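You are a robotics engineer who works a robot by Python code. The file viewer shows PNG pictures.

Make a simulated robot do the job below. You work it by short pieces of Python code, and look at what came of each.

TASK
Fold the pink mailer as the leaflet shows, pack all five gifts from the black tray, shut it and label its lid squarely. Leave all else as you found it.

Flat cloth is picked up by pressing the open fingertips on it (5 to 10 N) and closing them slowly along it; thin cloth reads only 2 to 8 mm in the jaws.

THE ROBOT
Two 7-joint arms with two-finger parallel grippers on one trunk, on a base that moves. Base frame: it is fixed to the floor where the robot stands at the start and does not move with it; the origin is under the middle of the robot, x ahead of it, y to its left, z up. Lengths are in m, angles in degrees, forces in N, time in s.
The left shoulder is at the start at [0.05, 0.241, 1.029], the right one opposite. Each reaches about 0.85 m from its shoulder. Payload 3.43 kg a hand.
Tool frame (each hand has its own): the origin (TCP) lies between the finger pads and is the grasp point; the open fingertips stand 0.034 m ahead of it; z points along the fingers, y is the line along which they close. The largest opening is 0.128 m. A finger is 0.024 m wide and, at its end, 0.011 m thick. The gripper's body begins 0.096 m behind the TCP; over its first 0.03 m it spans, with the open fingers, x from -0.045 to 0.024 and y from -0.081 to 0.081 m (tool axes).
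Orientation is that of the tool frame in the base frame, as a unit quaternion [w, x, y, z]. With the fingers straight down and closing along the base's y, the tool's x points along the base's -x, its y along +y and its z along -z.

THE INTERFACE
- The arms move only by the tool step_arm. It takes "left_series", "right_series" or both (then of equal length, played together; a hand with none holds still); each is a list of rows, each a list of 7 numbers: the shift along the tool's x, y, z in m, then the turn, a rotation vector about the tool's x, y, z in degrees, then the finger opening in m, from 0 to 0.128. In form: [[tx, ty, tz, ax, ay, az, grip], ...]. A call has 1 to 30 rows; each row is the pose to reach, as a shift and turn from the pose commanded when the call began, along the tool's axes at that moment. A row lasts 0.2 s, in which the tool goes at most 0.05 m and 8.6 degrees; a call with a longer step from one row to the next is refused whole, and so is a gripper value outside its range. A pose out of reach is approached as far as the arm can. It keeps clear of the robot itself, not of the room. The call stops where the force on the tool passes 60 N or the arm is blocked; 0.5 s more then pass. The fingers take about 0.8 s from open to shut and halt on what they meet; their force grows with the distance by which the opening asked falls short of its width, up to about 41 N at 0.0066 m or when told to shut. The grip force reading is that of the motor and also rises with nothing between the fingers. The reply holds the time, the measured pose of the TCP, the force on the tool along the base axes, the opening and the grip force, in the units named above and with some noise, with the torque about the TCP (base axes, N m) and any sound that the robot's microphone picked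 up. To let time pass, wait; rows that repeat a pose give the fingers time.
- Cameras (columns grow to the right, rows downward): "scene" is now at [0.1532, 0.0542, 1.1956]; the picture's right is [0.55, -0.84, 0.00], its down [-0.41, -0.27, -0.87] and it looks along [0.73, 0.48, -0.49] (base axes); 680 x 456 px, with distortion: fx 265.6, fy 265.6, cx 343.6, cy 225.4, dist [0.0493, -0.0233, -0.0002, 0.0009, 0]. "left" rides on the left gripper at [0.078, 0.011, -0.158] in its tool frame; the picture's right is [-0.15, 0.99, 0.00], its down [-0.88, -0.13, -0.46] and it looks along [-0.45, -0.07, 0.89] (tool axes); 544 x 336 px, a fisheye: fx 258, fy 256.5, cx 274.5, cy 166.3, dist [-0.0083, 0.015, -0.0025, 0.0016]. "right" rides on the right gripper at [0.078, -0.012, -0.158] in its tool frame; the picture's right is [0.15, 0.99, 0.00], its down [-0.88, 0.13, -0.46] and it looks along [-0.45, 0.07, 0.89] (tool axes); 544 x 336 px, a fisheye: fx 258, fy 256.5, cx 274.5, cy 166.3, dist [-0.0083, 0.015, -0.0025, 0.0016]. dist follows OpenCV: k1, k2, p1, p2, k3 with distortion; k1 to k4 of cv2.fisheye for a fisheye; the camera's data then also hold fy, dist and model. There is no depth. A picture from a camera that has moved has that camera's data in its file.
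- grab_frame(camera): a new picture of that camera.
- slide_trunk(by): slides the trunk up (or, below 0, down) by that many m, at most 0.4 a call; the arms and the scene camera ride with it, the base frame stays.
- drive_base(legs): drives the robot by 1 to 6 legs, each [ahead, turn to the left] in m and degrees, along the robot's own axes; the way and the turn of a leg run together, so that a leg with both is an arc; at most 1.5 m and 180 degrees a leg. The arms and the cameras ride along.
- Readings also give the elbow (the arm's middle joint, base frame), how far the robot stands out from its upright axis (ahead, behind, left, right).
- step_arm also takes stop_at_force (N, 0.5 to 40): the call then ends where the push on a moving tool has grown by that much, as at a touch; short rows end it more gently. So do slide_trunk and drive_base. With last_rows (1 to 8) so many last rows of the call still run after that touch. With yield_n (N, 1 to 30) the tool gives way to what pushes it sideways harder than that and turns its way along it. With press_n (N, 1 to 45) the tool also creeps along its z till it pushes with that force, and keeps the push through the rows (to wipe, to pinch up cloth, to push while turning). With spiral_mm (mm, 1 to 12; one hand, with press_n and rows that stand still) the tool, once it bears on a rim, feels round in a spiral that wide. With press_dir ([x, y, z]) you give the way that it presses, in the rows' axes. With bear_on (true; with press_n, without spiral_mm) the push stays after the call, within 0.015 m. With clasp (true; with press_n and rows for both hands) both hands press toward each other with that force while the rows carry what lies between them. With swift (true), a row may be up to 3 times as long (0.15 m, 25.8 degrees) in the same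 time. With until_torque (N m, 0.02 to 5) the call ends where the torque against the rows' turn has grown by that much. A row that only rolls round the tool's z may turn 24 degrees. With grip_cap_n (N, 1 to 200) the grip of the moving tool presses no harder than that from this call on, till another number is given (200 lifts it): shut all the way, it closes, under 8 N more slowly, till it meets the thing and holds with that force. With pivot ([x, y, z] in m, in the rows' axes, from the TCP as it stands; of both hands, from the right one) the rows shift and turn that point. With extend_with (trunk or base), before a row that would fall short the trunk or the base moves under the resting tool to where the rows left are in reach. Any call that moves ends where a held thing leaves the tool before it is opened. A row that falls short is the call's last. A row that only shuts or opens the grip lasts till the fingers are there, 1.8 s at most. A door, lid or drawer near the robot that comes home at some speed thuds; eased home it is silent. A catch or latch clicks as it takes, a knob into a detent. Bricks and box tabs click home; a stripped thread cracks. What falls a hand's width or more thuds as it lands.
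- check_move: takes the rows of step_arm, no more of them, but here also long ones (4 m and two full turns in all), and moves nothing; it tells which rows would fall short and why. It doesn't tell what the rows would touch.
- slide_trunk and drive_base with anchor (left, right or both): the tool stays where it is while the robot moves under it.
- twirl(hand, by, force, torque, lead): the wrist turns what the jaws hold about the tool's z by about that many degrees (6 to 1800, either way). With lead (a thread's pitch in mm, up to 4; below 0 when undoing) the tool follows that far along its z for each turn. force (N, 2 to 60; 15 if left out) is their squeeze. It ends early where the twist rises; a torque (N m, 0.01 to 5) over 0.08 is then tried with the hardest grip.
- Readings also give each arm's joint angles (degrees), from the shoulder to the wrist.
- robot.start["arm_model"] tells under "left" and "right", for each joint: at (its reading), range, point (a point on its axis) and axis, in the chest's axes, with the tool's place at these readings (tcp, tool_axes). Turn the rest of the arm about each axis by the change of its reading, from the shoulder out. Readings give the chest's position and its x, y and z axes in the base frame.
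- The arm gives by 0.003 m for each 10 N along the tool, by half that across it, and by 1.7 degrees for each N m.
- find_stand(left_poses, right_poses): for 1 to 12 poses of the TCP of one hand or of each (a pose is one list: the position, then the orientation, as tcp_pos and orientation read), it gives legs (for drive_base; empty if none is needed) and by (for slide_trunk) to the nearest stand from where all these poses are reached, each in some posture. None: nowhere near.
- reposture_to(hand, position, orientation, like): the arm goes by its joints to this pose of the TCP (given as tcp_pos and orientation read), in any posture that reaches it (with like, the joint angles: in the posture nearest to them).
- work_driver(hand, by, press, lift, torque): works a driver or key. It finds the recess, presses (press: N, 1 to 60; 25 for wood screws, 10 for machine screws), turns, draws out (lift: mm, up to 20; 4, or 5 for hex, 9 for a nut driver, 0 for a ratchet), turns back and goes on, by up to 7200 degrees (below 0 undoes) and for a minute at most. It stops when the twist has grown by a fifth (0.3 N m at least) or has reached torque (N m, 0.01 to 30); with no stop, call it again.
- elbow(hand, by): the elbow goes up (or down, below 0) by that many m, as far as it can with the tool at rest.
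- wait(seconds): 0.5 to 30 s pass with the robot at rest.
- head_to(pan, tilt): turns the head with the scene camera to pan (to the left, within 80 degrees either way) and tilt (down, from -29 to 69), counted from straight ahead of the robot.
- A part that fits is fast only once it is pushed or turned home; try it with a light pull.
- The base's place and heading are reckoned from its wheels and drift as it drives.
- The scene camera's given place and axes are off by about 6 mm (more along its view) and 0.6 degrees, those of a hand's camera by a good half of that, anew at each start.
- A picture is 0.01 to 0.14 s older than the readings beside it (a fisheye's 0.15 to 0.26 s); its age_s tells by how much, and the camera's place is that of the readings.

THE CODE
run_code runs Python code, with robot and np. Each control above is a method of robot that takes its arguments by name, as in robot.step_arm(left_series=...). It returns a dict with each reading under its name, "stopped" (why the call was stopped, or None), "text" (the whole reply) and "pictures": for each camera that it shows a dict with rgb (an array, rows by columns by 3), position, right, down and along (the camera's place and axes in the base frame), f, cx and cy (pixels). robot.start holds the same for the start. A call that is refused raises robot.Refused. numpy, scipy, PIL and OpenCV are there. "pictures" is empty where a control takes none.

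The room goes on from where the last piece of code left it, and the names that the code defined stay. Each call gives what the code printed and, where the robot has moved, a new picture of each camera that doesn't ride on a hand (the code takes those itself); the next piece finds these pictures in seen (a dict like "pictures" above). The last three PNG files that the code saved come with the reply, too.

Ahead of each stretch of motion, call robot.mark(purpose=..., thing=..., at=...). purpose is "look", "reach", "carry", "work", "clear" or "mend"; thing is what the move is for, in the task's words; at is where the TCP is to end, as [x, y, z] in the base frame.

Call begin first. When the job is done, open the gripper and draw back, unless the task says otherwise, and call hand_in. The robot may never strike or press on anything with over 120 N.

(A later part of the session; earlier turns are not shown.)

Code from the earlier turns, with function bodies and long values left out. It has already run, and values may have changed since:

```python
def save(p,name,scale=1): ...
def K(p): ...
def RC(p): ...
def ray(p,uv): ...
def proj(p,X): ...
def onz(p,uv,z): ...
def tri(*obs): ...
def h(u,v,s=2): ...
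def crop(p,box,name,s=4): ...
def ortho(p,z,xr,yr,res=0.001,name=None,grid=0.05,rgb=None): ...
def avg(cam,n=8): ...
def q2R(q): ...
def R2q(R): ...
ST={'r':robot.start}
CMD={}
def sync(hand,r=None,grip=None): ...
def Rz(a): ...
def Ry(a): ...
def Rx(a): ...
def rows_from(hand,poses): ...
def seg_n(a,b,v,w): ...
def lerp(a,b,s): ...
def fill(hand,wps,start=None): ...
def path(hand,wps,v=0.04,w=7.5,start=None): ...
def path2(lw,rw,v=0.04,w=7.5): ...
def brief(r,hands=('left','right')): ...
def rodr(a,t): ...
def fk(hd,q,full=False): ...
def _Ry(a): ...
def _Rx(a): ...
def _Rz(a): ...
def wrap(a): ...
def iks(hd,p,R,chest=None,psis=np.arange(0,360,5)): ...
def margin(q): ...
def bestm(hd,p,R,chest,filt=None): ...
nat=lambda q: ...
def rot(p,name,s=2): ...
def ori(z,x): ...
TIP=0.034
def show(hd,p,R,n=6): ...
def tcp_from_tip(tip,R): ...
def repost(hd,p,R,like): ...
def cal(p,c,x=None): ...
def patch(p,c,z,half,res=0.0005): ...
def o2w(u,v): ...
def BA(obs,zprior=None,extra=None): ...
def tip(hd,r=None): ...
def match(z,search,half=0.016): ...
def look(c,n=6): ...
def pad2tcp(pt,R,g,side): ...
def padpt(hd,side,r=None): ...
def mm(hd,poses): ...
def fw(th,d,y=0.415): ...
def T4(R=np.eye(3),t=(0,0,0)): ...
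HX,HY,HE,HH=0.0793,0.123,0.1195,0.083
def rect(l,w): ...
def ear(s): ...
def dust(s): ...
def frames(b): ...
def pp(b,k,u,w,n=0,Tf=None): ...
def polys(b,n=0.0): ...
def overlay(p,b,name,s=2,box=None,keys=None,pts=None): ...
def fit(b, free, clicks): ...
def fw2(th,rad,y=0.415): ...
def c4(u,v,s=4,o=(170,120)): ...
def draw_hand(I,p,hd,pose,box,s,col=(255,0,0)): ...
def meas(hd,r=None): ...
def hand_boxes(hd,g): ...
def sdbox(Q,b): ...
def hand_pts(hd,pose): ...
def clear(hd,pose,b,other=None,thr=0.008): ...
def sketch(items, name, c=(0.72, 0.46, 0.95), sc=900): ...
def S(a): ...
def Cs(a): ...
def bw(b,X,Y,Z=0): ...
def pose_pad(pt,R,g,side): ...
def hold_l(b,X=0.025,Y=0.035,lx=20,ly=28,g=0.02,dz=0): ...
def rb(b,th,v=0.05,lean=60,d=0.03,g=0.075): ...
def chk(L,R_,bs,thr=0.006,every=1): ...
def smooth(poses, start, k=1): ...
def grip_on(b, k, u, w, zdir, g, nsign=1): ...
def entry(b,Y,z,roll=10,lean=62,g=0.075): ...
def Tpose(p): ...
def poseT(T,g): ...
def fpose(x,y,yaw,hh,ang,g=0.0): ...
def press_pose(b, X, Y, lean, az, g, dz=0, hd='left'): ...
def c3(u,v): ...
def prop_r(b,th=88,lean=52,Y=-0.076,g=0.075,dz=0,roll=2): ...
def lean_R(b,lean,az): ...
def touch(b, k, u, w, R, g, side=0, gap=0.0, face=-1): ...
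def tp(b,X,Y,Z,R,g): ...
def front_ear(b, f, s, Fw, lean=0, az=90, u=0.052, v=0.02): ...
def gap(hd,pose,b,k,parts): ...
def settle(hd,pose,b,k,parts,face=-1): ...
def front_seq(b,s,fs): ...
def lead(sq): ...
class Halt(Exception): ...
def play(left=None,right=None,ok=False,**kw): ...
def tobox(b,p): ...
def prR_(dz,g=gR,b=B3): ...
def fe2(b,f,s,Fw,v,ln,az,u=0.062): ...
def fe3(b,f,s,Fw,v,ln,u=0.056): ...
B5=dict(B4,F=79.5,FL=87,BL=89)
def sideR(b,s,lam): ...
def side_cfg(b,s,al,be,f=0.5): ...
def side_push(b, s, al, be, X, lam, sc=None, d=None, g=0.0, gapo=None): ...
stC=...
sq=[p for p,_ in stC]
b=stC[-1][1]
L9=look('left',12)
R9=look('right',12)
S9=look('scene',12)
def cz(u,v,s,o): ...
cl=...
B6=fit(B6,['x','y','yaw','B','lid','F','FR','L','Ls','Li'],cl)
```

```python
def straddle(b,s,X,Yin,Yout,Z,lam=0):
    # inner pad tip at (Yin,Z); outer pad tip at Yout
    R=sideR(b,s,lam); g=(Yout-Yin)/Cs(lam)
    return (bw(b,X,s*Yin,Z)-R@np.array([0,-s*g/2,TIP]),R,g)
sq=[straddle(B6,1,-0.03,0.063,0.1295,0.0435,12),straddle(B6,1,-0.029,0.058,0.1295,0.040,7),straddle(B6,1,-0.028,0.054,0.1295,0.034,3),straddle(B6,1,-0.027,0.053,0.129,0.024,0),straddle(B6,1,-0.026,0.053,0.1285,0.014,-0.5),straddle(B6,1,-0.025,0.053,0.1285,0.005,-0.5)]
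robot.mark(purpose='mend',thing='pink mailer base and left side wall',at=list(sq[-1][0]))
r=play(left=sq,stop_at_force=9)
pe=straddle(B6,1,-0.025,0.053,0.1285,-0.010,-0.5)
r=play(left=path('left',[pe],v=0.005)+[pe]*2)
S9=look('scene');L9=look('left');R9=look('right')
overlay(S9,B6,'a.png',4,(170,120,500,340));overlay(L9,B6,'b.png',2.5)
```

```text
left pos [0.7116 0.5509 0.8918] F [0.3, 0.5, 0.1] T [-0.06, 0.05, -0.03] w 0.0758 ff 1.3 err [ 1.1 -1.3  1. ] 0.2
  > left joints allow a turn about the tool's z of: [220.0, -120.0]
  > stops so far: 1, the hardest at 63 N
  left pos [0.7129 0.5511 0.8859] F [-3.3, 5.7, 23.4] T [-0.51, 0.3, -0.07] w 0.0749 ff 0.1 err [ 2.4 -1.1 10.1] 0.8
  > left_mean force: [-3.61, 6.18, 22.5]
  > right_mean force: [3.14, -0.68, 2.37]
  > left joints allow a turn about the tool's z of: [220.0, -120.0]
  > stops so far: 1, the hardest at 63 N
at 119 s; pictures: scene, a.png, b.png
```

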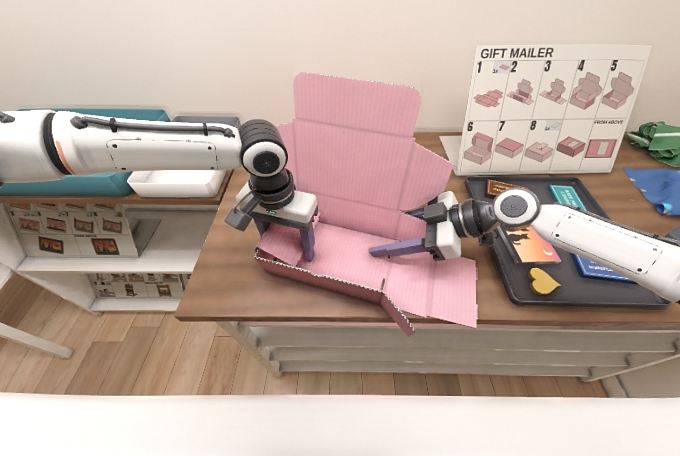

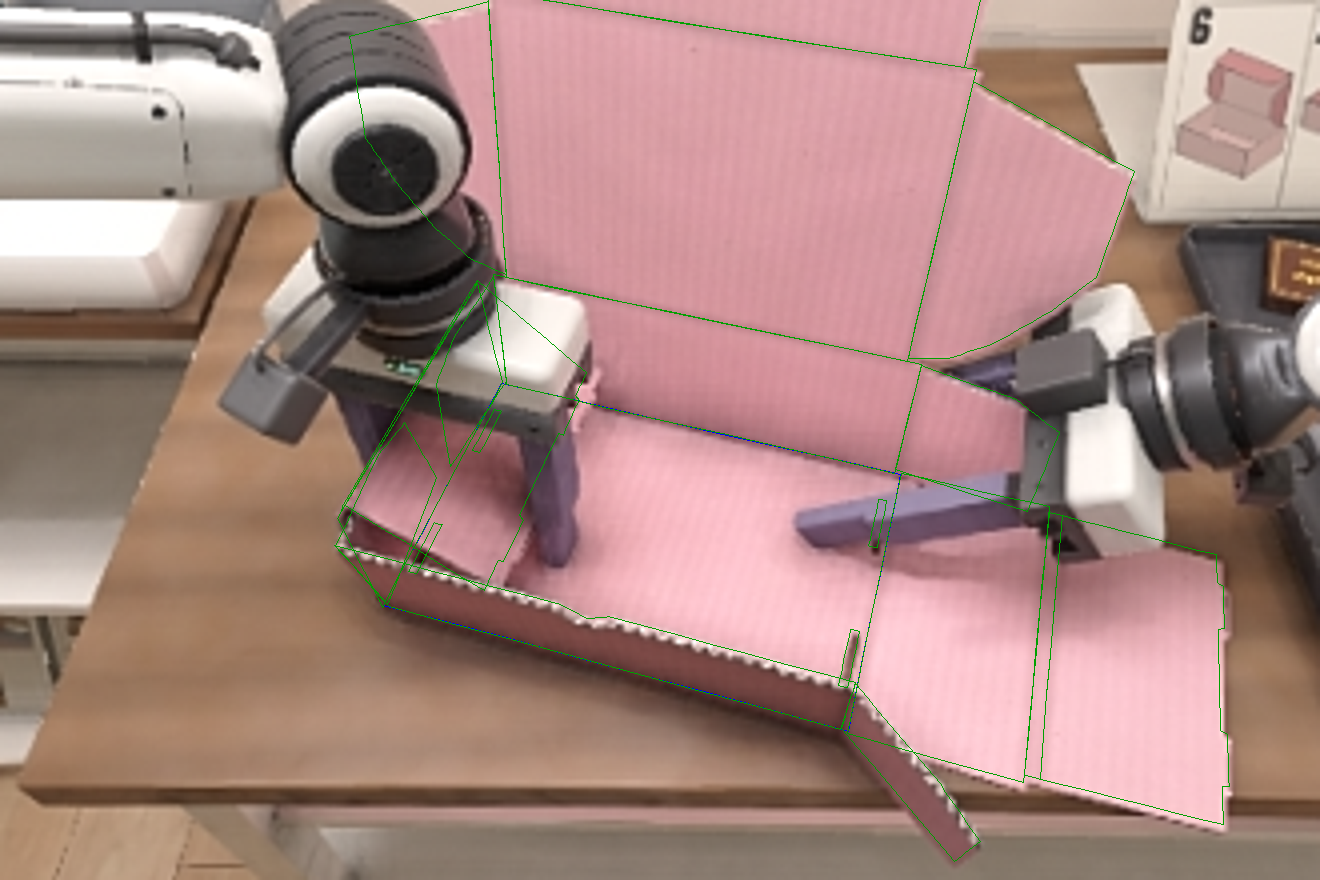

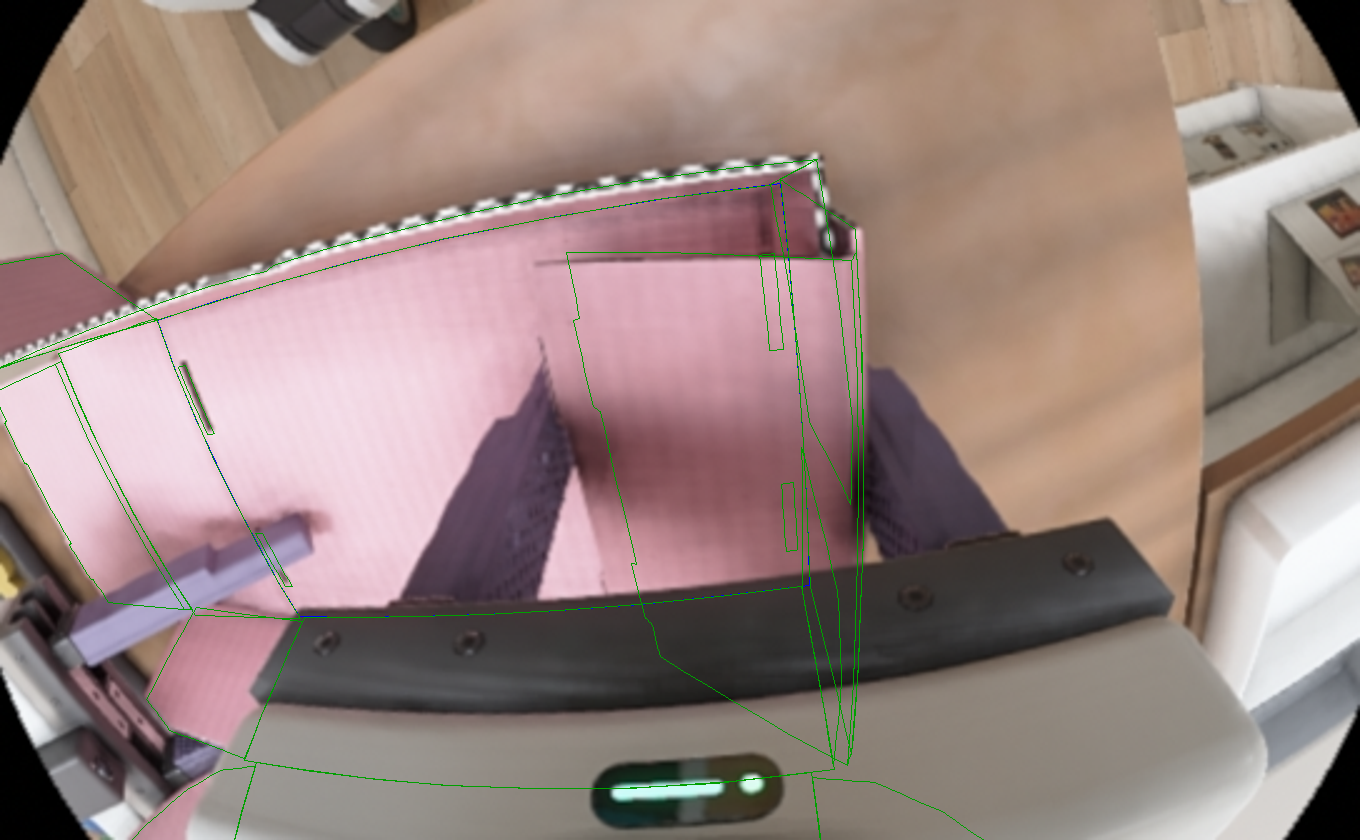

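```python
B6.update(B=78,lid=-2,Ls=30,Li=96,L=88)
def br_pose(b,f,az,ln,g,v=0.026,u=0.056):
    bb=dict(b,BR=f); R=lean_R(b,ln,-az)
    p=touch(bb,'BR',u,v,R,g,side=-1)
    if g<0.001: p=touch(bb,'BR',u,v,R,0.0,side=0)
    return settle('right',p,bb,'BR',['f-1','f+1'] ),bb
sch=[(7,90,44,0.061),(22,92,43,0.058),(38,95,42,0.052),(54,99,41,0.046),(70,103,40,0.04),(86,107,38,0.034),(102,111,37,0.026),(118,116,36,0.016),(133,122,35,0.006),(147,129,35,0.0),(158,136,35,0.0),(166,141,35,0.0),(171,144,35,0.0)]
sw=[br_pose(B6,*s) for s in sch]
for s,(p,bb) in zip(sch,sw): print(s[0],np.round(p[0],3),mm('right',[p]),clear('right',p,bb,CMD['left']))
r0=CMD['right']
w0=(sw[0][0][0]+Rz(B6['yaw'])@np.array([0.004,0,0]),sw[0][0][1],0.064)
R_=path('right',[(r0[0]+Rz(B6['yaw'])@np.array([0.004,-0.008,0.008]),None,0.066),w0],v=0.022)
chk(None,R_,dict(B6,B=80,BR=7),0.003)
```

```text
7 [0.708 0.251 0.9  ] [36] {'f-1/BR': 0.0, 'f-2/BR': -0.5}
22 [0.695 0.258 0.904] [31] {'f-1/BR': 0.0, 'f-2/BR': 2.7}
38 [0.685 0.268 0.908] [26] {'f-1/BR': 0.0, 'f-2/BR': 6.9}
54 [0.677 0.282 0.911] [21] {'f-1/BR': 0.0}
70 [0.673 0.298 0.913] [18] {'f-1/BR': 0.0}
86 [0.674 0.315 0.915] [16] {'f-1/BR': 0.0}
102 [0.68  0.332 0.916] [16] {'f-1/BR': 0.0}
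118 [0.69  0.345 0.916] [17] {'f+1/BR': 2.8, 'f-1/BR': 0.0}
133 [0.703 0.356 0.915] [18] {'f+1/BR': 2.6, 'f-1/BR': 0.0}
147 [0.717 0.359 0.913] [20] {'f+1/BR': 2.7, 'f-1/BR': -0.0}
158 [0.725 0.365 0.911] [21] {'f+1/BR': 3.4, 'f-1/BR': 0.0}
166 [0.732 0.369 0.91 ] [23] {'f+1/BR': 4.0, 'f-1/BR': 0.0}
171 [0.736 0.371 0.909] [24] {'f-1/B': 7.7, 'f+1/BR': 4.5, 'f-1/BR': 0.0}
0 L {} R {'f-2/B': 2.4, 'f-2/BR': 2.4}
1 L {} R {'f-1/B': 2.8, 'f-2/B': 2.8, 'f-1/BR': 2.9, 'f-2/BR': 2.7}
6 rows; every row is in reach
at 119 s; pictures: scene
```

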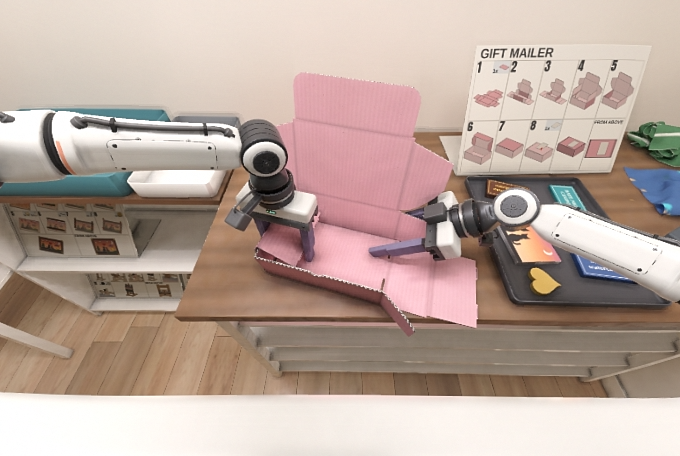

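```python
ps=look('scene',6); pl=look('left',4); pr=look('right',4)
overlay(ps,B6,'s.png',s=2)
overlay(pl,B6,'l.png',s=2)
overlay(pr,B6,'r.png',s=2)
print(CMD)
```

```text
{'left': [array([0.7105, 0.5522, 0.8758]), array([[-0.9637,  0.2668,  0.0023],
       [ 0.2669,  0.9637,  0.0084],
       [ 0.    ,  0.0087, -1.    ]]), np.float64(0.07550287491812314)], 'right': [array([0.7377, 0.3438, 0.8826]), array([[-0.1219, -0.9757,  0.182 ],
       [-0.5742,  0.2189,  0.7889],
       [-0.8096, -0.0084, -0.5869]]), 0.061]}
at 119 s; pictures: s.png, l.png, r.png
```

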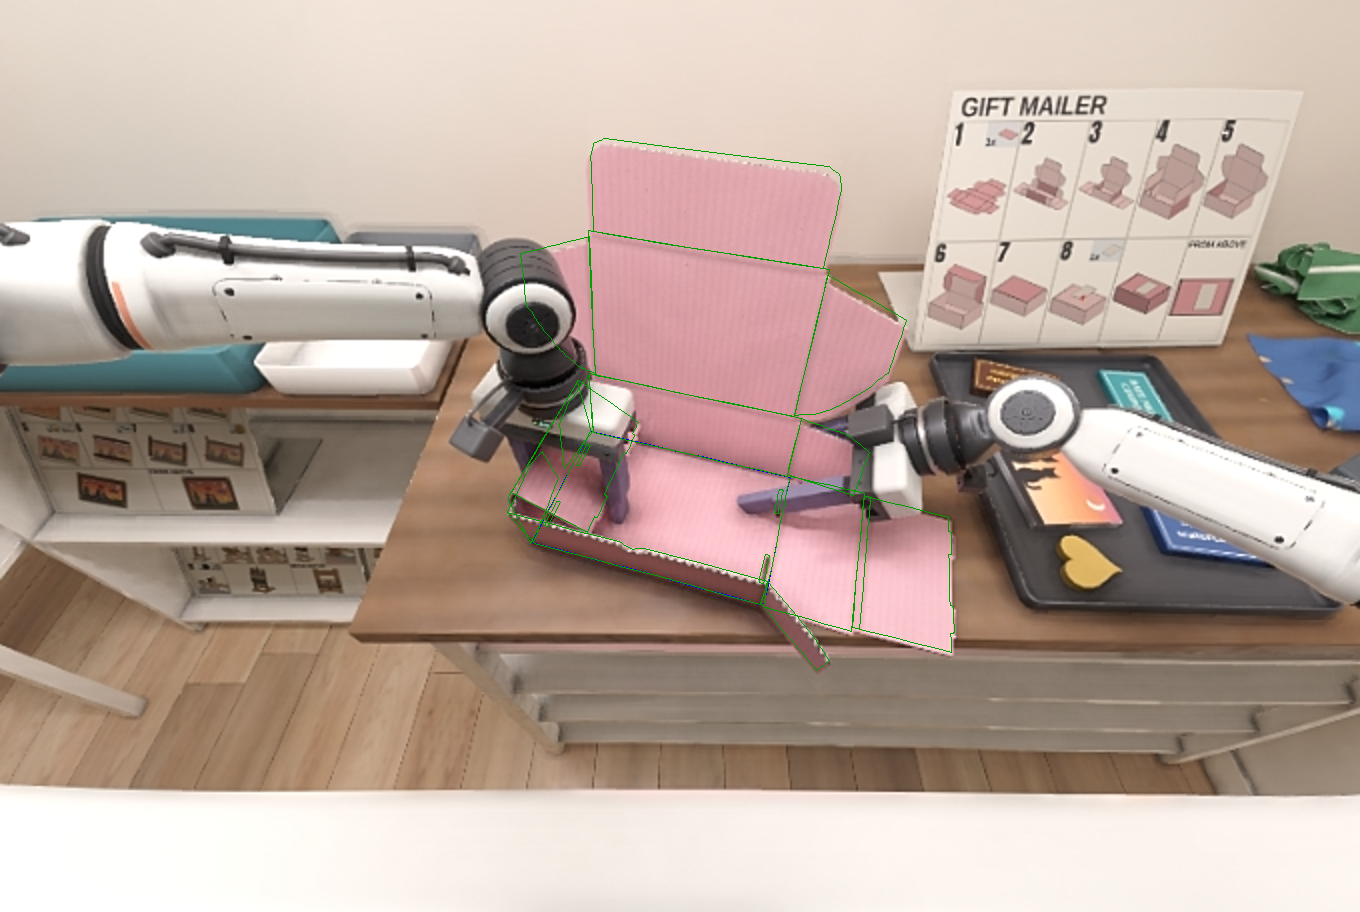

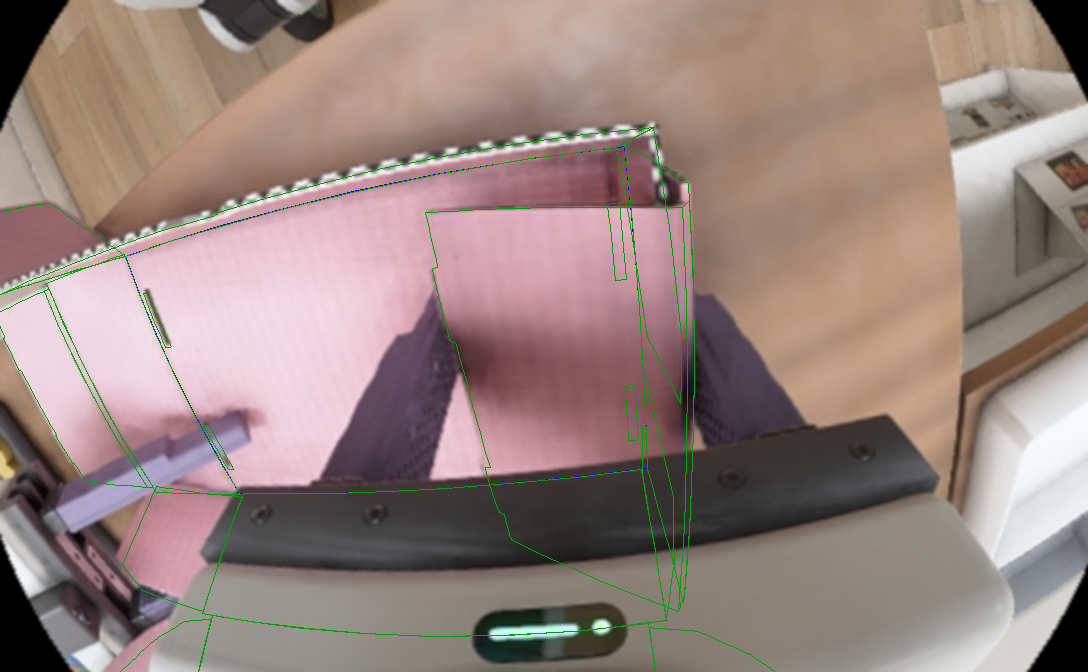

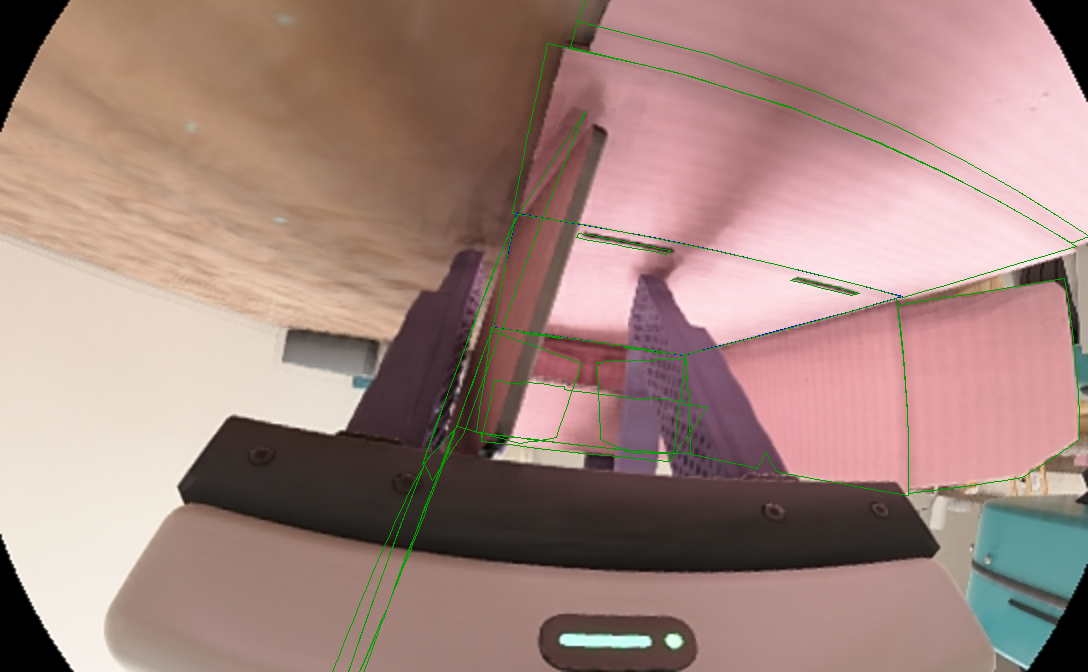

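```python
def show(poses,b=None):
    b=b or B6
    for p in poses:
        t=tobox(b,p[0]+TIP*p[1][:,2]); z=Rz(-b['yaw'])@p[1][:,2]; x=Rz(-b['yaw'])@p[1][:,0]
        print(' tip',np.round(t*1000),'z',np.round(z,2),'x',np.round(x,2),'g',round(p[2],3))
show([CMD['right']]); show(R_); print(); show([p for p,_ in sw]); print([ (round(c['BR']),round(c['B'])) for _,c in sw])
print(mm('right',R_+[p for p,_ in sw]))
```

```text
tip [ 56. -76.  11.] z [-0.04  0.81 -0.59] x [ 0.04 -0.59 -0.81] g 0.061
 tip [ 60. -84.  19.] z [-0.04  0.81 -0.59] x [ 0.04 -0.59 -0.81] g 0.066
 tip [  59. -102.   20.] z [-0.03  0.79 -0.61] x [ 0.03 -0.61 -0.79] g 0.066
 tip [  59. -121.   21.] z [-0.02  0.77 -0.64] x [ 0.02 -0.64 -0.77] g 0.065
 tip [  58. -139.   22.] z [-0.01  0.74 -0.67] x [ 0.02 -0.67 -0.74] g 0.065
 tip [  58. -158.   23.] z [-0.01  0.72 -0.69] x [ 0.01 -0.69 -0.72] g 0.064
 tip [  57. -176.   24.] z [-0.    0.69 -0.72] x [ 0.   -0.72 -0.69] g 0.064

 tip [  53. -176.   24.] z [-0.    0.69 -0.72] x [ 0.   -0.72 -0.69] g 0.061
 tip [  39. -174.   28.] z [ 0.02  0.68 -0.73] x [-0.03 -0.73 -0.68] g 0.058
 tip [  28. -168.   31.] z [ 0.06  0.67 -0.74] x [-0.06 -0.74 -0.67] g 0.052
 tip [  19. -157.   33.] z [ 0.1   0.65 -0.75] x [-0.12 -0.75 -0.66] g 0.046
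 tip [  12. -143.   36.] z [ 0.14  0.63 -0.77] x [-0.17 -0.75 -0.64] g 0.04
 tip [   9. -128.   37.] z [ 0.18  0.59 -0.79] x [-0.23 -0.75 -0.62] g 0.034
 tip [  12. -111.   37.] z [ 0.22  0.56 -0.8 ] x [-0.29 -0.75 -0.6 ] g 0.026
 tip [ 20. -96.  37.] z [ 0.26  0.53 -0.81] x [-0.35 -0.73 -0.59] g 0.016
 tip [ 31. -84.  35.] z [ 0.3   0.49 -0.82] x [-0.43 -0.69 -0.57] g 0.006
 tip [ 45. -79.  34.] z [ 0.36  0.45 -0.82] x [-0.52 -0.64 -0.57] g 0.0
 tip [ 53. -72.  32.] z [ 0.41  0.4  -0.82] x [-0.59 -0.57 -0.57] g 0.0
 tip [ 60. -68.  31.] z [ 0.45  0.36 -0.82] x [-0.64 -0.52 -0.57] g 0.0
 tip [ 64. -66.  30.] z [ 0.46  0.34 -0.82] x [-0.66 -0.48 -0.57] g 0.0
[(7, 78), (22, 78), (38, 78), (54, 78), (70, 78), (86, 78), (102, 78), (118, 78), (133, 78), (147, 78), (158, 78), (166, 78), (171, 78)]
[45, 43, 41, 40, 38, 37, 36, 31, 26, 21, 18, 16, 16, 17, 18, 20, 21, 23, 24]
at 119 s; pictures: none, as the robot has not moved
```

```python
robot.mark(purpose='reach',thing='back right ear of the pink mailer',at=[float(v) for v in R_[-1][0]])
r=play(right=R_+[R_[-1]])
brief(r,('left',))
ps=look('scene',6); pr=look('right',4)
overlay(ps,B6,'s.png',s=3,box=(220,50,520,350))
overlay(pr,B6,'r.png',s=2)
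```

```text
right pos [0.7113 0.2486 0.8993] F [-0.4, -1.0, -0.1] T [-0.01, -0.01, 0.01] w 0.0649 ff 0.1 err [-0.9 -1.6 -1.1] 0.3
  > right joints allow a turn about the tool's z of: [230.0, -120.0]
  > stops so far: 1, the hardest at 63 N
  left pos [0.7129 0.5509 0.8858] F [-3.0, 6.0, 21.9] T [-0.56, 0.35, -0.11] w 0.0749 ff 0.0 err [ 2.4 -1.3 10. ] 1.0
  > right joints allow a turn about the tool's z of: [230.0, -120.0]
  > stops so far: 1, the hardest at 63 N
at 121 s; pictures: scene, s.png, r.png
```

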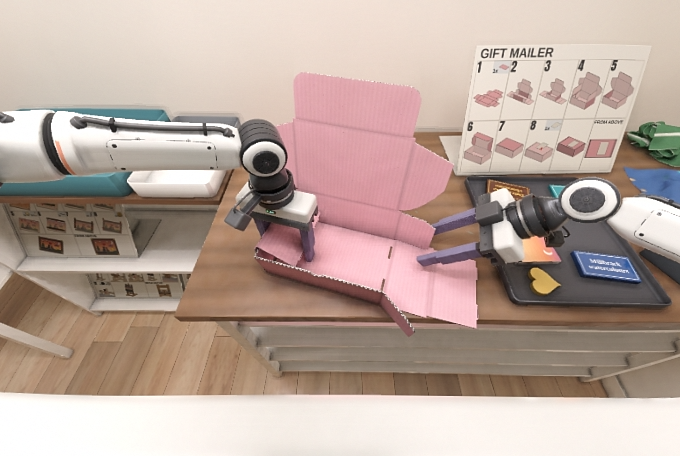

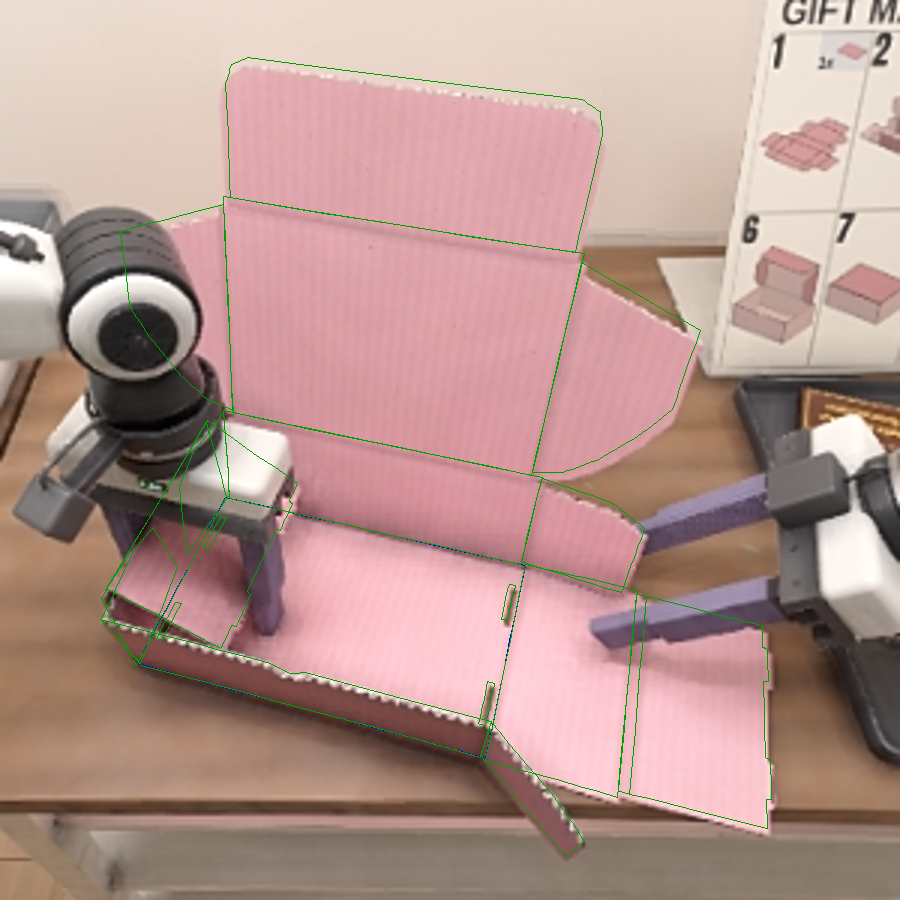

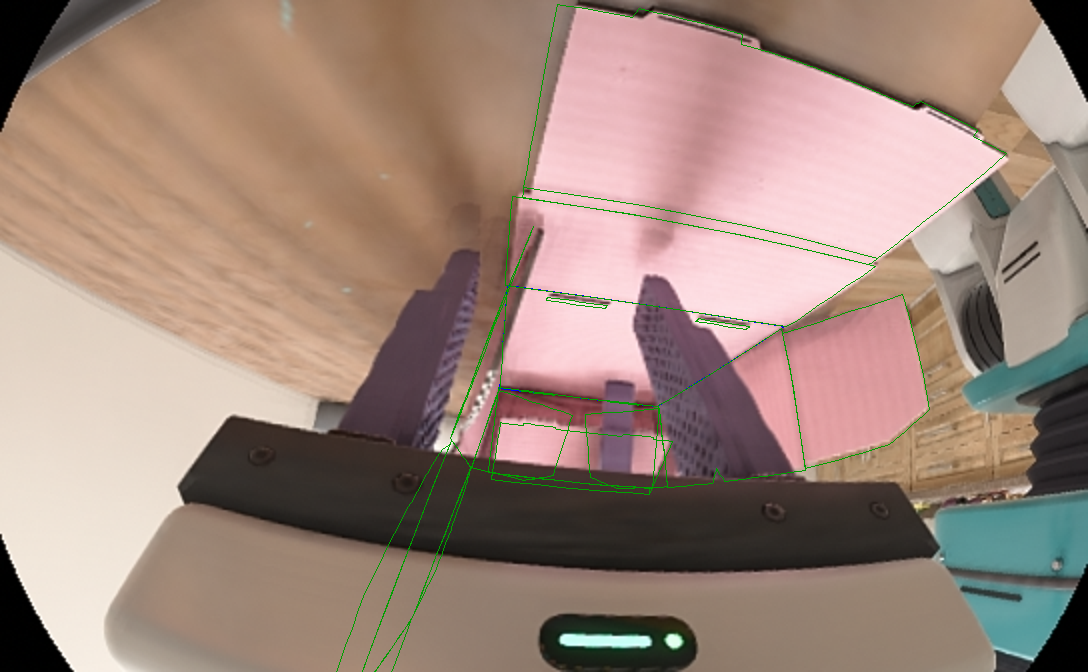

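```python
SW=[p for p,_ in sw]
back=[SW[10],SW[8],SW[6],SW[4]]
chk(None,SW+[SW[-1]]+back,[c for _,c in sw]+[sw[-1][1]]+[sw[i][1] for i in (10,8,6,4)],thr=0.002)
robot.mark(purpose='work',thing='back right ear of the pink mailer',at=[float(v) for v in SW[-1][0]])
r=play(right=SW+[SW[-1]])
ps=look('scene',6)
overlay(ps,dict(B6,BR=171),'s.png',s=3,box=(220,50,520,350))
```

```text
0 L {} R {'f-1/BR': 0.0, 'f-2/BR': -0.5}
1 L {} R {'f-1/BR': 0.0}
2 L {} R {'f-1/BR': 0.0}
3 L {} R {'f-1/BR': 0.0}
4 L {} R {'f-1/BR': 0.0}
5 L {} R {'f-1/BR': 0.0}
6 L {} R {'f-1/BR': 0.0}
7 L {} R {'f-1/BR': 0.0}
8 L {} R {'f-1/BR': 0.0}
9 L {} R {'f-1/BR': -0.0}
10 L {} R {'f-1/BR': 0.0}
11 L {} R {'f-1/BR': 0.0}
12 L {} R {'f-1/BR': 0.0}
13 L {} R {'f-1/BR': 0.0}
14 L {} R {'f-1/BR': 0.0}
15 L {} R {'f-1/BR': 0.0}
16 L {} R {'f-1/BR': 0.0}
17 L {} R {'f-1/BR': 0.0}
18 rows; every row is in reach
  right pos [0.7354 0.3706 0.9091] F [-2.7, -1.2, 0.8] T [-0.02, 0.09, -0.04] w 0.0 ff 32.1 err [-0.7 -0.1 -0.1] 0.4
  > right joints allow a turn about the tool's z of: [170.0, -290.0]
  > stops so far: 1, the hardest at 63 N
at 124 s; pictures: scene, s.png
```

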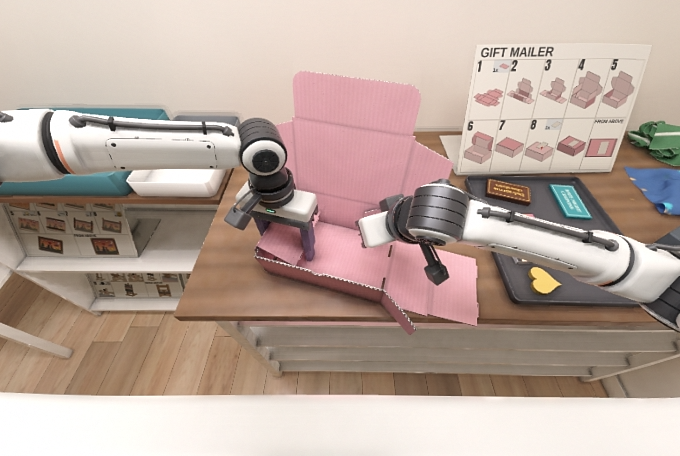

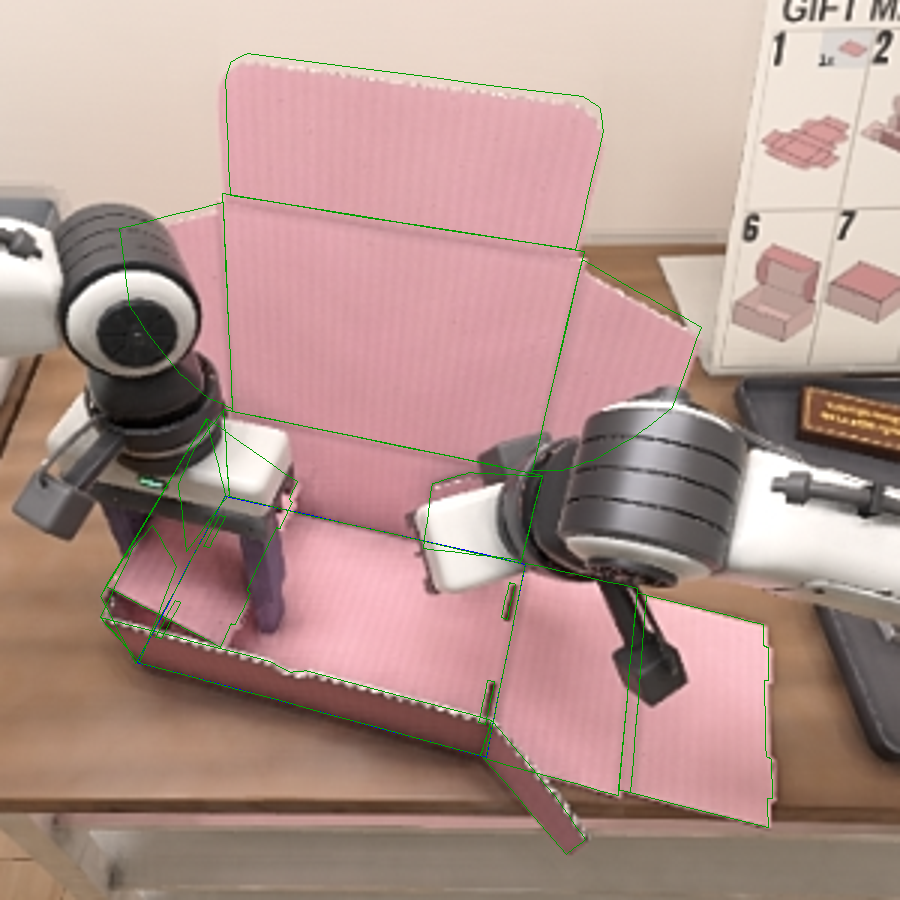

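```python
pr=look('right',4); overlay(pr,dict(B6,BR=171),'r.png',s=2)
B7=dict(B6,BR=88,B=77)
def fr_pose(b,f,Fw,ln_x,yaw,u=0.056,v=0.02):
    # closed finger; hand leans ln_x toward -X (robot); camera azimuth yaw (box frame, deg; -90 = right, -180 = robot)
    bb=dict(b,F=Fw,FR=f)
    z=np.array([S(ln_x),0,-Cs(ln_x)]); R=Rz(b['yaw'])@ori(z,[Cs(yaw),S(yaw),0])
    p=touch(bb,'FR',u,-v,R,0.0,side=0)
    return settle('right',p,bb,'FR',['f-1','f+1','f-2','f+2']),bb
seq=[(-36,80,12,-125),(-22,84,11,-118),(-6,86,10,-110),(12,86,9,-102),(30,86,8,-95),(48,85,6,-90),(66,84,4,-90),(84,82,2,-90),(102,80,0,-90),(120,79,0,-90),(136,79,0,-90),(150,79,0,-90),(162,79,0,-90),(171,79,0,-90)]
fs=[fr_pose(B7,*a) for a in seq]
FS=[p for p,_ in fs]
show(FS); print(mm('right',FS))
for (p,bb) in fs: print(clear('right',p,bb,CMD['left'],0.004))
```

```text
tip [-129. -155.   12.] z [ 0.21  0.   -0.98] x [-0.55 -0.83 -0.12] g 0.0
 tip [-117. -166.   16.] z [ 0.19  0.   -0.98] x [-0.45 -0.89 -0.09] g 0.0
 tip [-102. -174.   18.] z [ 0.17  0.   -0.98] x [-0.33 -0.94 -0.06] g 0.0
 tip [ -86. -178.   20.] z [ 0.16  0.   -0.99] x [-0.2  -0.98 -0.03] g 0.0
 tip [ -68. -177.   21.] z [ 0.14  0.   -0.99] x [-0.09 -1.   -0.01] g 0.0
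 tip [ -53. -172.   22.] z [ 0.1  -0.   -0.99] x [ 0. -1.  0.] g 0.0
 tip [ -38. -160.   24.] z [ 0.07 -0.   -1.  ] x [ 0. -1.  0.] g 0.0
 tip [ -29. -141.   27.] z [ 0.03 -0.   -1.  ] x [ 0. -1.  0.] g 0.0
 tip [ -26. -123.   30.] z [ 0.  0. -1.] x [ 0. -1.  0.] g 0.0
 tip [ -27. -106.   30.] z [ 0.  0. -1.] x [ 0. -1.  0.] g 0.0
 tip [-33. -91.  29.] z [ 0.  0. -1.] x [ 0. -1.  0.] g 0.0
 tip [-42. -79.  28.] z [ 0.  0. -1.] x [ 0. -1.  0.] g 0.0
 tip [-52. -71.  26.] z [ 0.  0. -1.] x [ 0. -1.  0.] g 0.0
 tip [-61. -66.  24.] z [ 0.  0. -1.] x [ 0. -1.  0.] g 0.0
[5, 5, 6, 8, 12, 16, 22, 28, 33, 35, 36, 36, 37, 36]
{'f-2/FR': -0.0}
{'f-1/FR': 2.2, 'f-2/FR': 0.0}
{'f-1/FR': 1.2, 'f-2/FR': 0.0}
{'f-1/FR': 1.9, 'f-2/FR': 0.0}
{'f-1/FR': 1.3, 'f-2/FR': 0.0}
{'f-1/FR': 3.2, 'f-2/FR': 0.0}
{'f-1/FR': 2.9, 'f-2/FR': 0.0}
{'f+1/FR': 2.5, 'f+2/FR': 1.6, 'f-1/FR': 1.2, 'f-2/FR': -0.0}
{'f+1/FR': -0.0, 'f+2/FR': 0.2, 'f-1/FR': 2.5, 'f-2/FR': 3.0}
{'f+1/FR': -0.0, 'f+2/FR': 1.0}
{'f+1/FR': 0.0, 'f+2/FR': 1.3}
{'f+1/FR': 0.0, 'f+2/FR': 1.8}
{'f+1/FR': 0.0, 'f+2/FR': 1.6}
{'f+1/FR': 0.0, 'f+2/FR': 1.8}
at 124 s; pictures: r.png
```

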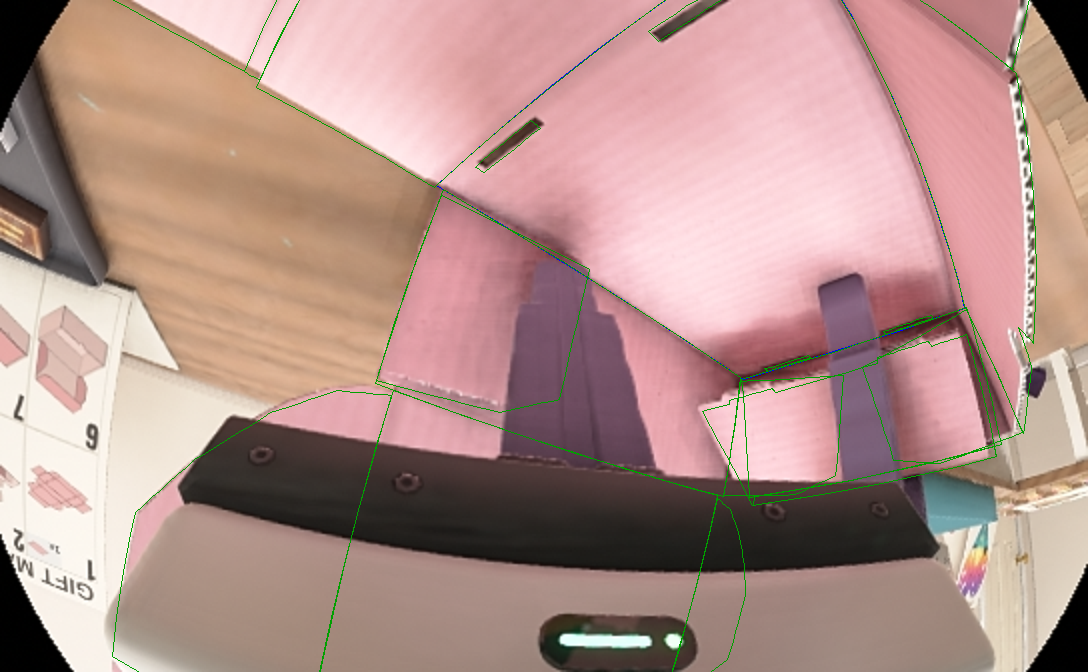

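```python
def fr_pose(b,f,Fw,ln,yaw,u=0.055,v=0.02):
    bb=dict(b,F=Fw,FR=f)
    n=np.array([Cs(f),S(f),0])          # pushing direction (box frame)
    z=n*S(ln)-np.array([0,0,Cs(ln)]); R=Rz(b['yaw'])@ori(z,[Cs(yaw),S(yaw),0])
    p=touch(bb,'FR',u,-v,R,0.0,side=0)
    return settle('right',p,bb,'FR',['f-1','f+1','f-2','f+2']),bb
seq=[(-36,80,11,-122),(-22,85,12,-113),(-6,86,13,-104),(12,86,13,-98),(30,86,13,-94),(48,85,12,-91),(66,84,11,-90),(84,82,9,-90),(102,80,6,-90),(120,79,4,-90),(136,79,2,-90),(150,79,1,-90),(162,79,0,-90),(171,79,0,-90)]
fs=[fr_pose(B7,*a) for a in seq]
FS=[p for p,_ in fs]
show(FS); print(mm('right',FS))
for (p,bb) in fs: print(clear('right',p,bb,CMD['left'],0.004))
# ease back from BR
eb=[br_pose(B7,f,az,ln,0.0) for f,az,ln in [(155,136,33),(135,128,30),(112,120,27),(90,114,24),(72,110,22)]]
show([p for p,_ in eb])
print(iks('right',FS[0][0],FS[0][1]) if False else '')
print(ST['r']['right_joints'] if 'right_joints' in ST['r'] else list(ST['r'].keys()))
```

```text
tip [-128. -154.   12.] z [ 0.15 -0.11 -0.98] x [-0.53 -0.85  0.01] g 0.0
 tip [-113. -166.   17.] z [ 0.19 -0.08 -0.98] x [-0.39 -0.92 -0.  ] g 0.0
 tip [-100. -173.   19.] z [ 0.22 -0.02 -0.97] x [-0.24 -0.97 -0.03] g 0.0
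 tip [ -84. -177.   20.] z [ 0.22  0.05 -0.97] x [-0.12 -0.99 -0.08] g 0.0
 tip [ -68. -175.   21.] z [ 0.19  0.11 -0.97] x [-0.05 -0.99 -0.12] g 0.0
 tip [ -52. -169.   22.] z [ 0.14  0.15 -0.98] x [ 0.   -0.99 -0.16] g 0.0
 tip [ -38. -157.   24.] z [ 0.08  0.17 -0.98] x [ 0.01 -0.98 -0.17] g 0.0
 tip [ -29. -139.   27.] z [ 0.02  0.16 -0.99] x [ 0.   -0.99 -0.16] g 0.0
 tip [ -27. -122.   30.] z [-0.02  0.1  -0.99] x [-0.   -0.99 -0.1 ] g 0.0
 tip [ -28. -106.   30.] z [-0.03  0.06 -1.  ] x [-0.   -1.   -0.06] g 0.0
 tip [-34. -92.  29.] z [-0.03  0.02 -1.  ] x [-0.   -1.   -0.02] g 0.0
 tip [-42. -80.  28.] z [-0.02  0.01 -1.  ] x [-0.   -1.   -0.01] g 0.0
 tip [-53. -72.  26.] z [ 0.  0. -1.] x [ 0. -1.  0.] g 0.0
 tip [-61. -67.  24.] z [ 0.  0. -1.] x [ 0. -1.  0.] g 0.0
[12, 9, 6, 5, 6, 10, 16, 23, 30, 34, 36, 36, 36, 36]
{'f-1/FR': 3.1, 'f-2/FR': 0.0}
{'f-1/FR': 0.4, 'f-2/FR': 0.0}
{'f-1/FR': 0.0, 'f-2/FR': 0.5}
{'f-1/FR': 0.0, 'f-2/FR': 1.2}
{'f-1/FR': 0.0, 'f-2/FR': 1.3}
{'f-1/FR': -0.0, 'f-2/FR': 2.0}
{'f-1/FR': -0.0, 'f-2/FR': 2.6}
{'f+1/FR': 1.0, 'f-1/FR': 0.0, 'f-2/FR': 3.6}
{'f+1/FR': -0.0, 'f+2/FR': 2.8, 'f-1/FR': 2.3}
{'f+1/FR': -0.0, 'f+2/FR': 2.5}
{'f+1/FR': 0.0, 'f+2/FR': 2.2}
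{'f+1/FR': 0.0, 'f+2/FR': 1.9}
{'f+1/FR': 0.0, 'f+2/FR': 0.9}
{'f+1/FR': 0.0, 'f+2/FR': 1.8}
 tip [ 52. -74.  33.] z [ 0.39  0.38 -0.84] x [-0.6  -0.58 -0.54] g 0.0
 tip [ 39. -88.  36.] z [ 0.31  0.39 -0.87] x [-0.53 -0.68 -0.5 ] g 0.0
 tip [  30. -110.   38.] z [ 0.23  0.39 -0.89] x [-0.45 -0.77 -0.45] g 0.0
 tip [  31. -134.   38.] z [ 0.17  0.37 -0.91] x [-0.37 -0.83 -0.41] g 0.0
 tip [  38. -152.   36.] z [ 0.13  0.35 -0.93] x [-0.32 -0.87 -0.37] g 0.0

['stopped', 'text', 'clock', 'left_tcp_pos', 'left_orientation', 'left_force', 'left_torque', 'left_width', 'left_finger_force', 'left_joint angles', 'left_elbow', 'right_tcp_pos', 'right_orientation', 'right_force', 'right_torque', 'right_width', 'right_finger_force', 'right_joint angles', 'right_elbow', "right joints allow a turn about the tool's z of", 'trunk travel left (down, up)', 'robot x, y, heading', 'stands out', 'chest position', 'chest axes', 'head pan, tilt', 'stops so far', 'pictures']
at 124 s; pictures: none, as the robot has not moved
```

```python
def tz(b,X,Y,Z,z,yaw,g=0.0):
    R=Rz(b['yaw'])@ori(z,[Cs(yaw),S(yaw),0]); return tp(b,X/1000,Y/1000,Z/1000,R,g)
way=[tz(B7,25,-182,32,[.1,.27,-.95],-110),tz(B7,-15,-205,28,[.08,.18,-.98],-112),tz(B7,-60,-215,24,[.06,.08,-1],-114),tz(B7,-102,-215,20,[.05,-.02,-1],-116),
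     tz(B7,-138,-207,17,[.05,-.08,-1],-118),tz(B7,-156,-184,15,[.04,-.12,-1],-120),tz(B7,-148,-162,13,[.08,-.13,-1],-122)]
EB=[p for p,_ in eb]
allp=EB+way+FS
print(mm('right',allp))
chk(None,path('right',allp,v=0.048,w=8.4)[:0]+allp,[c for _,c in eb[:3]]+[B7]*2+[B7]*len(way)+[c for _,c in fs],thr=0.007)
```

```text
[22, 21, 21, 22, 25, 23, 16, 10, 6, 4, 7, 11, 12, 9, 6, 5, 6, 10, 16, 23, 30, 34, 36, 36, 36, 36]
0 L {} R {'f+1/BR': 2.9, 'f-1/BR': 0.0}
1 L {} R {'f+1/BR': 1.8, 'f-1/BR': -0.0}
2 L {} R {'f+1/BR': -0.0, 'f-1/BR': 1.5}
3 L {} R {'f+1/BR': -1.4, 'f-1/BR': 2.0}
10 L {} R {'f-2/FR': 3.5}
12 L {} R {'f-1/FR': 3.1, 'f-2/FR': 0.0}
13 L {} R {'f-1/FR': 0.4, 'f-2/FR': 0.0}
14 L {} R {'f-1/FR': 0.0, 'f-2/FR': 0.5}
15 L {} R {'f-1/FR': 0.0, 'f-2/FR': 1.2}
16 L {} R {'f-1/FR': 0.0, 'f-2/FR': 1.3}
17 L {} R {'f-1/FR': -0.0, 'f-2/FR': 2.0}
18 L {} R {'f+1/FR': 4.6, 'f-1/FR': -0.0, 'f-2/FR': 2.6}
19 L {} R {'f+1/FR': 1.0, 'f+2/FR': 5.4, 'f-1/FR': 0.0, 'f-2/FR': 3.6}
20 L {} R {'f+1/FR': -0.0, 'f+2/FR': 2.8, 'f-1/FR': 2.3, 'f-2/FR': 6.1}
21 L {} R {'f+1/FR': -0.0, 'f+2/FR': 2.5, 'f-1/FR': 5.1}
22 L {} R {'f+1/FR': 0.0, 'f+2/FR': 2.2}
23 L {} R {'f+1/FR': 0.0, 'f+2/FR': 1.9}
24 L {} R {'f+1/FR': 0.0, 'f+2/FR': 0.9}
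25 L {} R {'f+1/FR': 0.0, 'f+2/FR': 1.8}
26 rows; every row is in reach
at 124 s; pictures: scene
```

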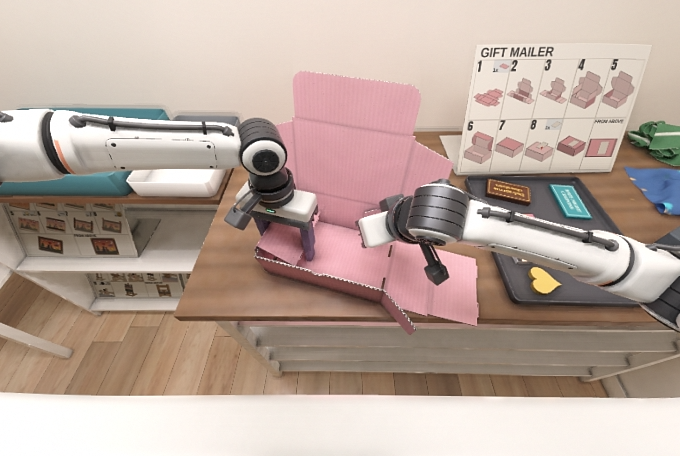

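```python
way[5]=tz(B7,-160,-186,15,[.05,-.11,-1],-120); way[4]=tz(B7,-139,-210,17,[.05,-.08,-1],-118); way[6]=tz(B7,-150,-161,13,[.08,-.13,-1],-122)
P=path('right',EB+way,v=0.048,w=8.4); print(len(P),mm('right',way))
robot.mark(purpose='reach',thing='front right ear of the pink mailer',at=[float(v) for v in P[-1][0]])
r=play(right=P+[P[-1]])
ps=look('scene',6); pr=look('right',4)
overlay(ps,B7,'s.png',s=3,box=(220,50,520,350))
overlay(pr,B7,'r.png',s=2)
```

```text
14 [23, 16, 10, 6, 3, 6, 11]
  right pos [0.522  0.3493 0.8946] F [-0.2, 0.2, -0.3] T [0.03, -0.01, -0.04] w 0.0 ff 32.1 err [ 0.5  1.2 -3.5] 0.7
  > right joints allow a turn about the tool's z of: [110.0, -240.0]
  > stops so far: 1, the hardest at 63 N
at 128 s; pictures: scene, s.png, r.png
```

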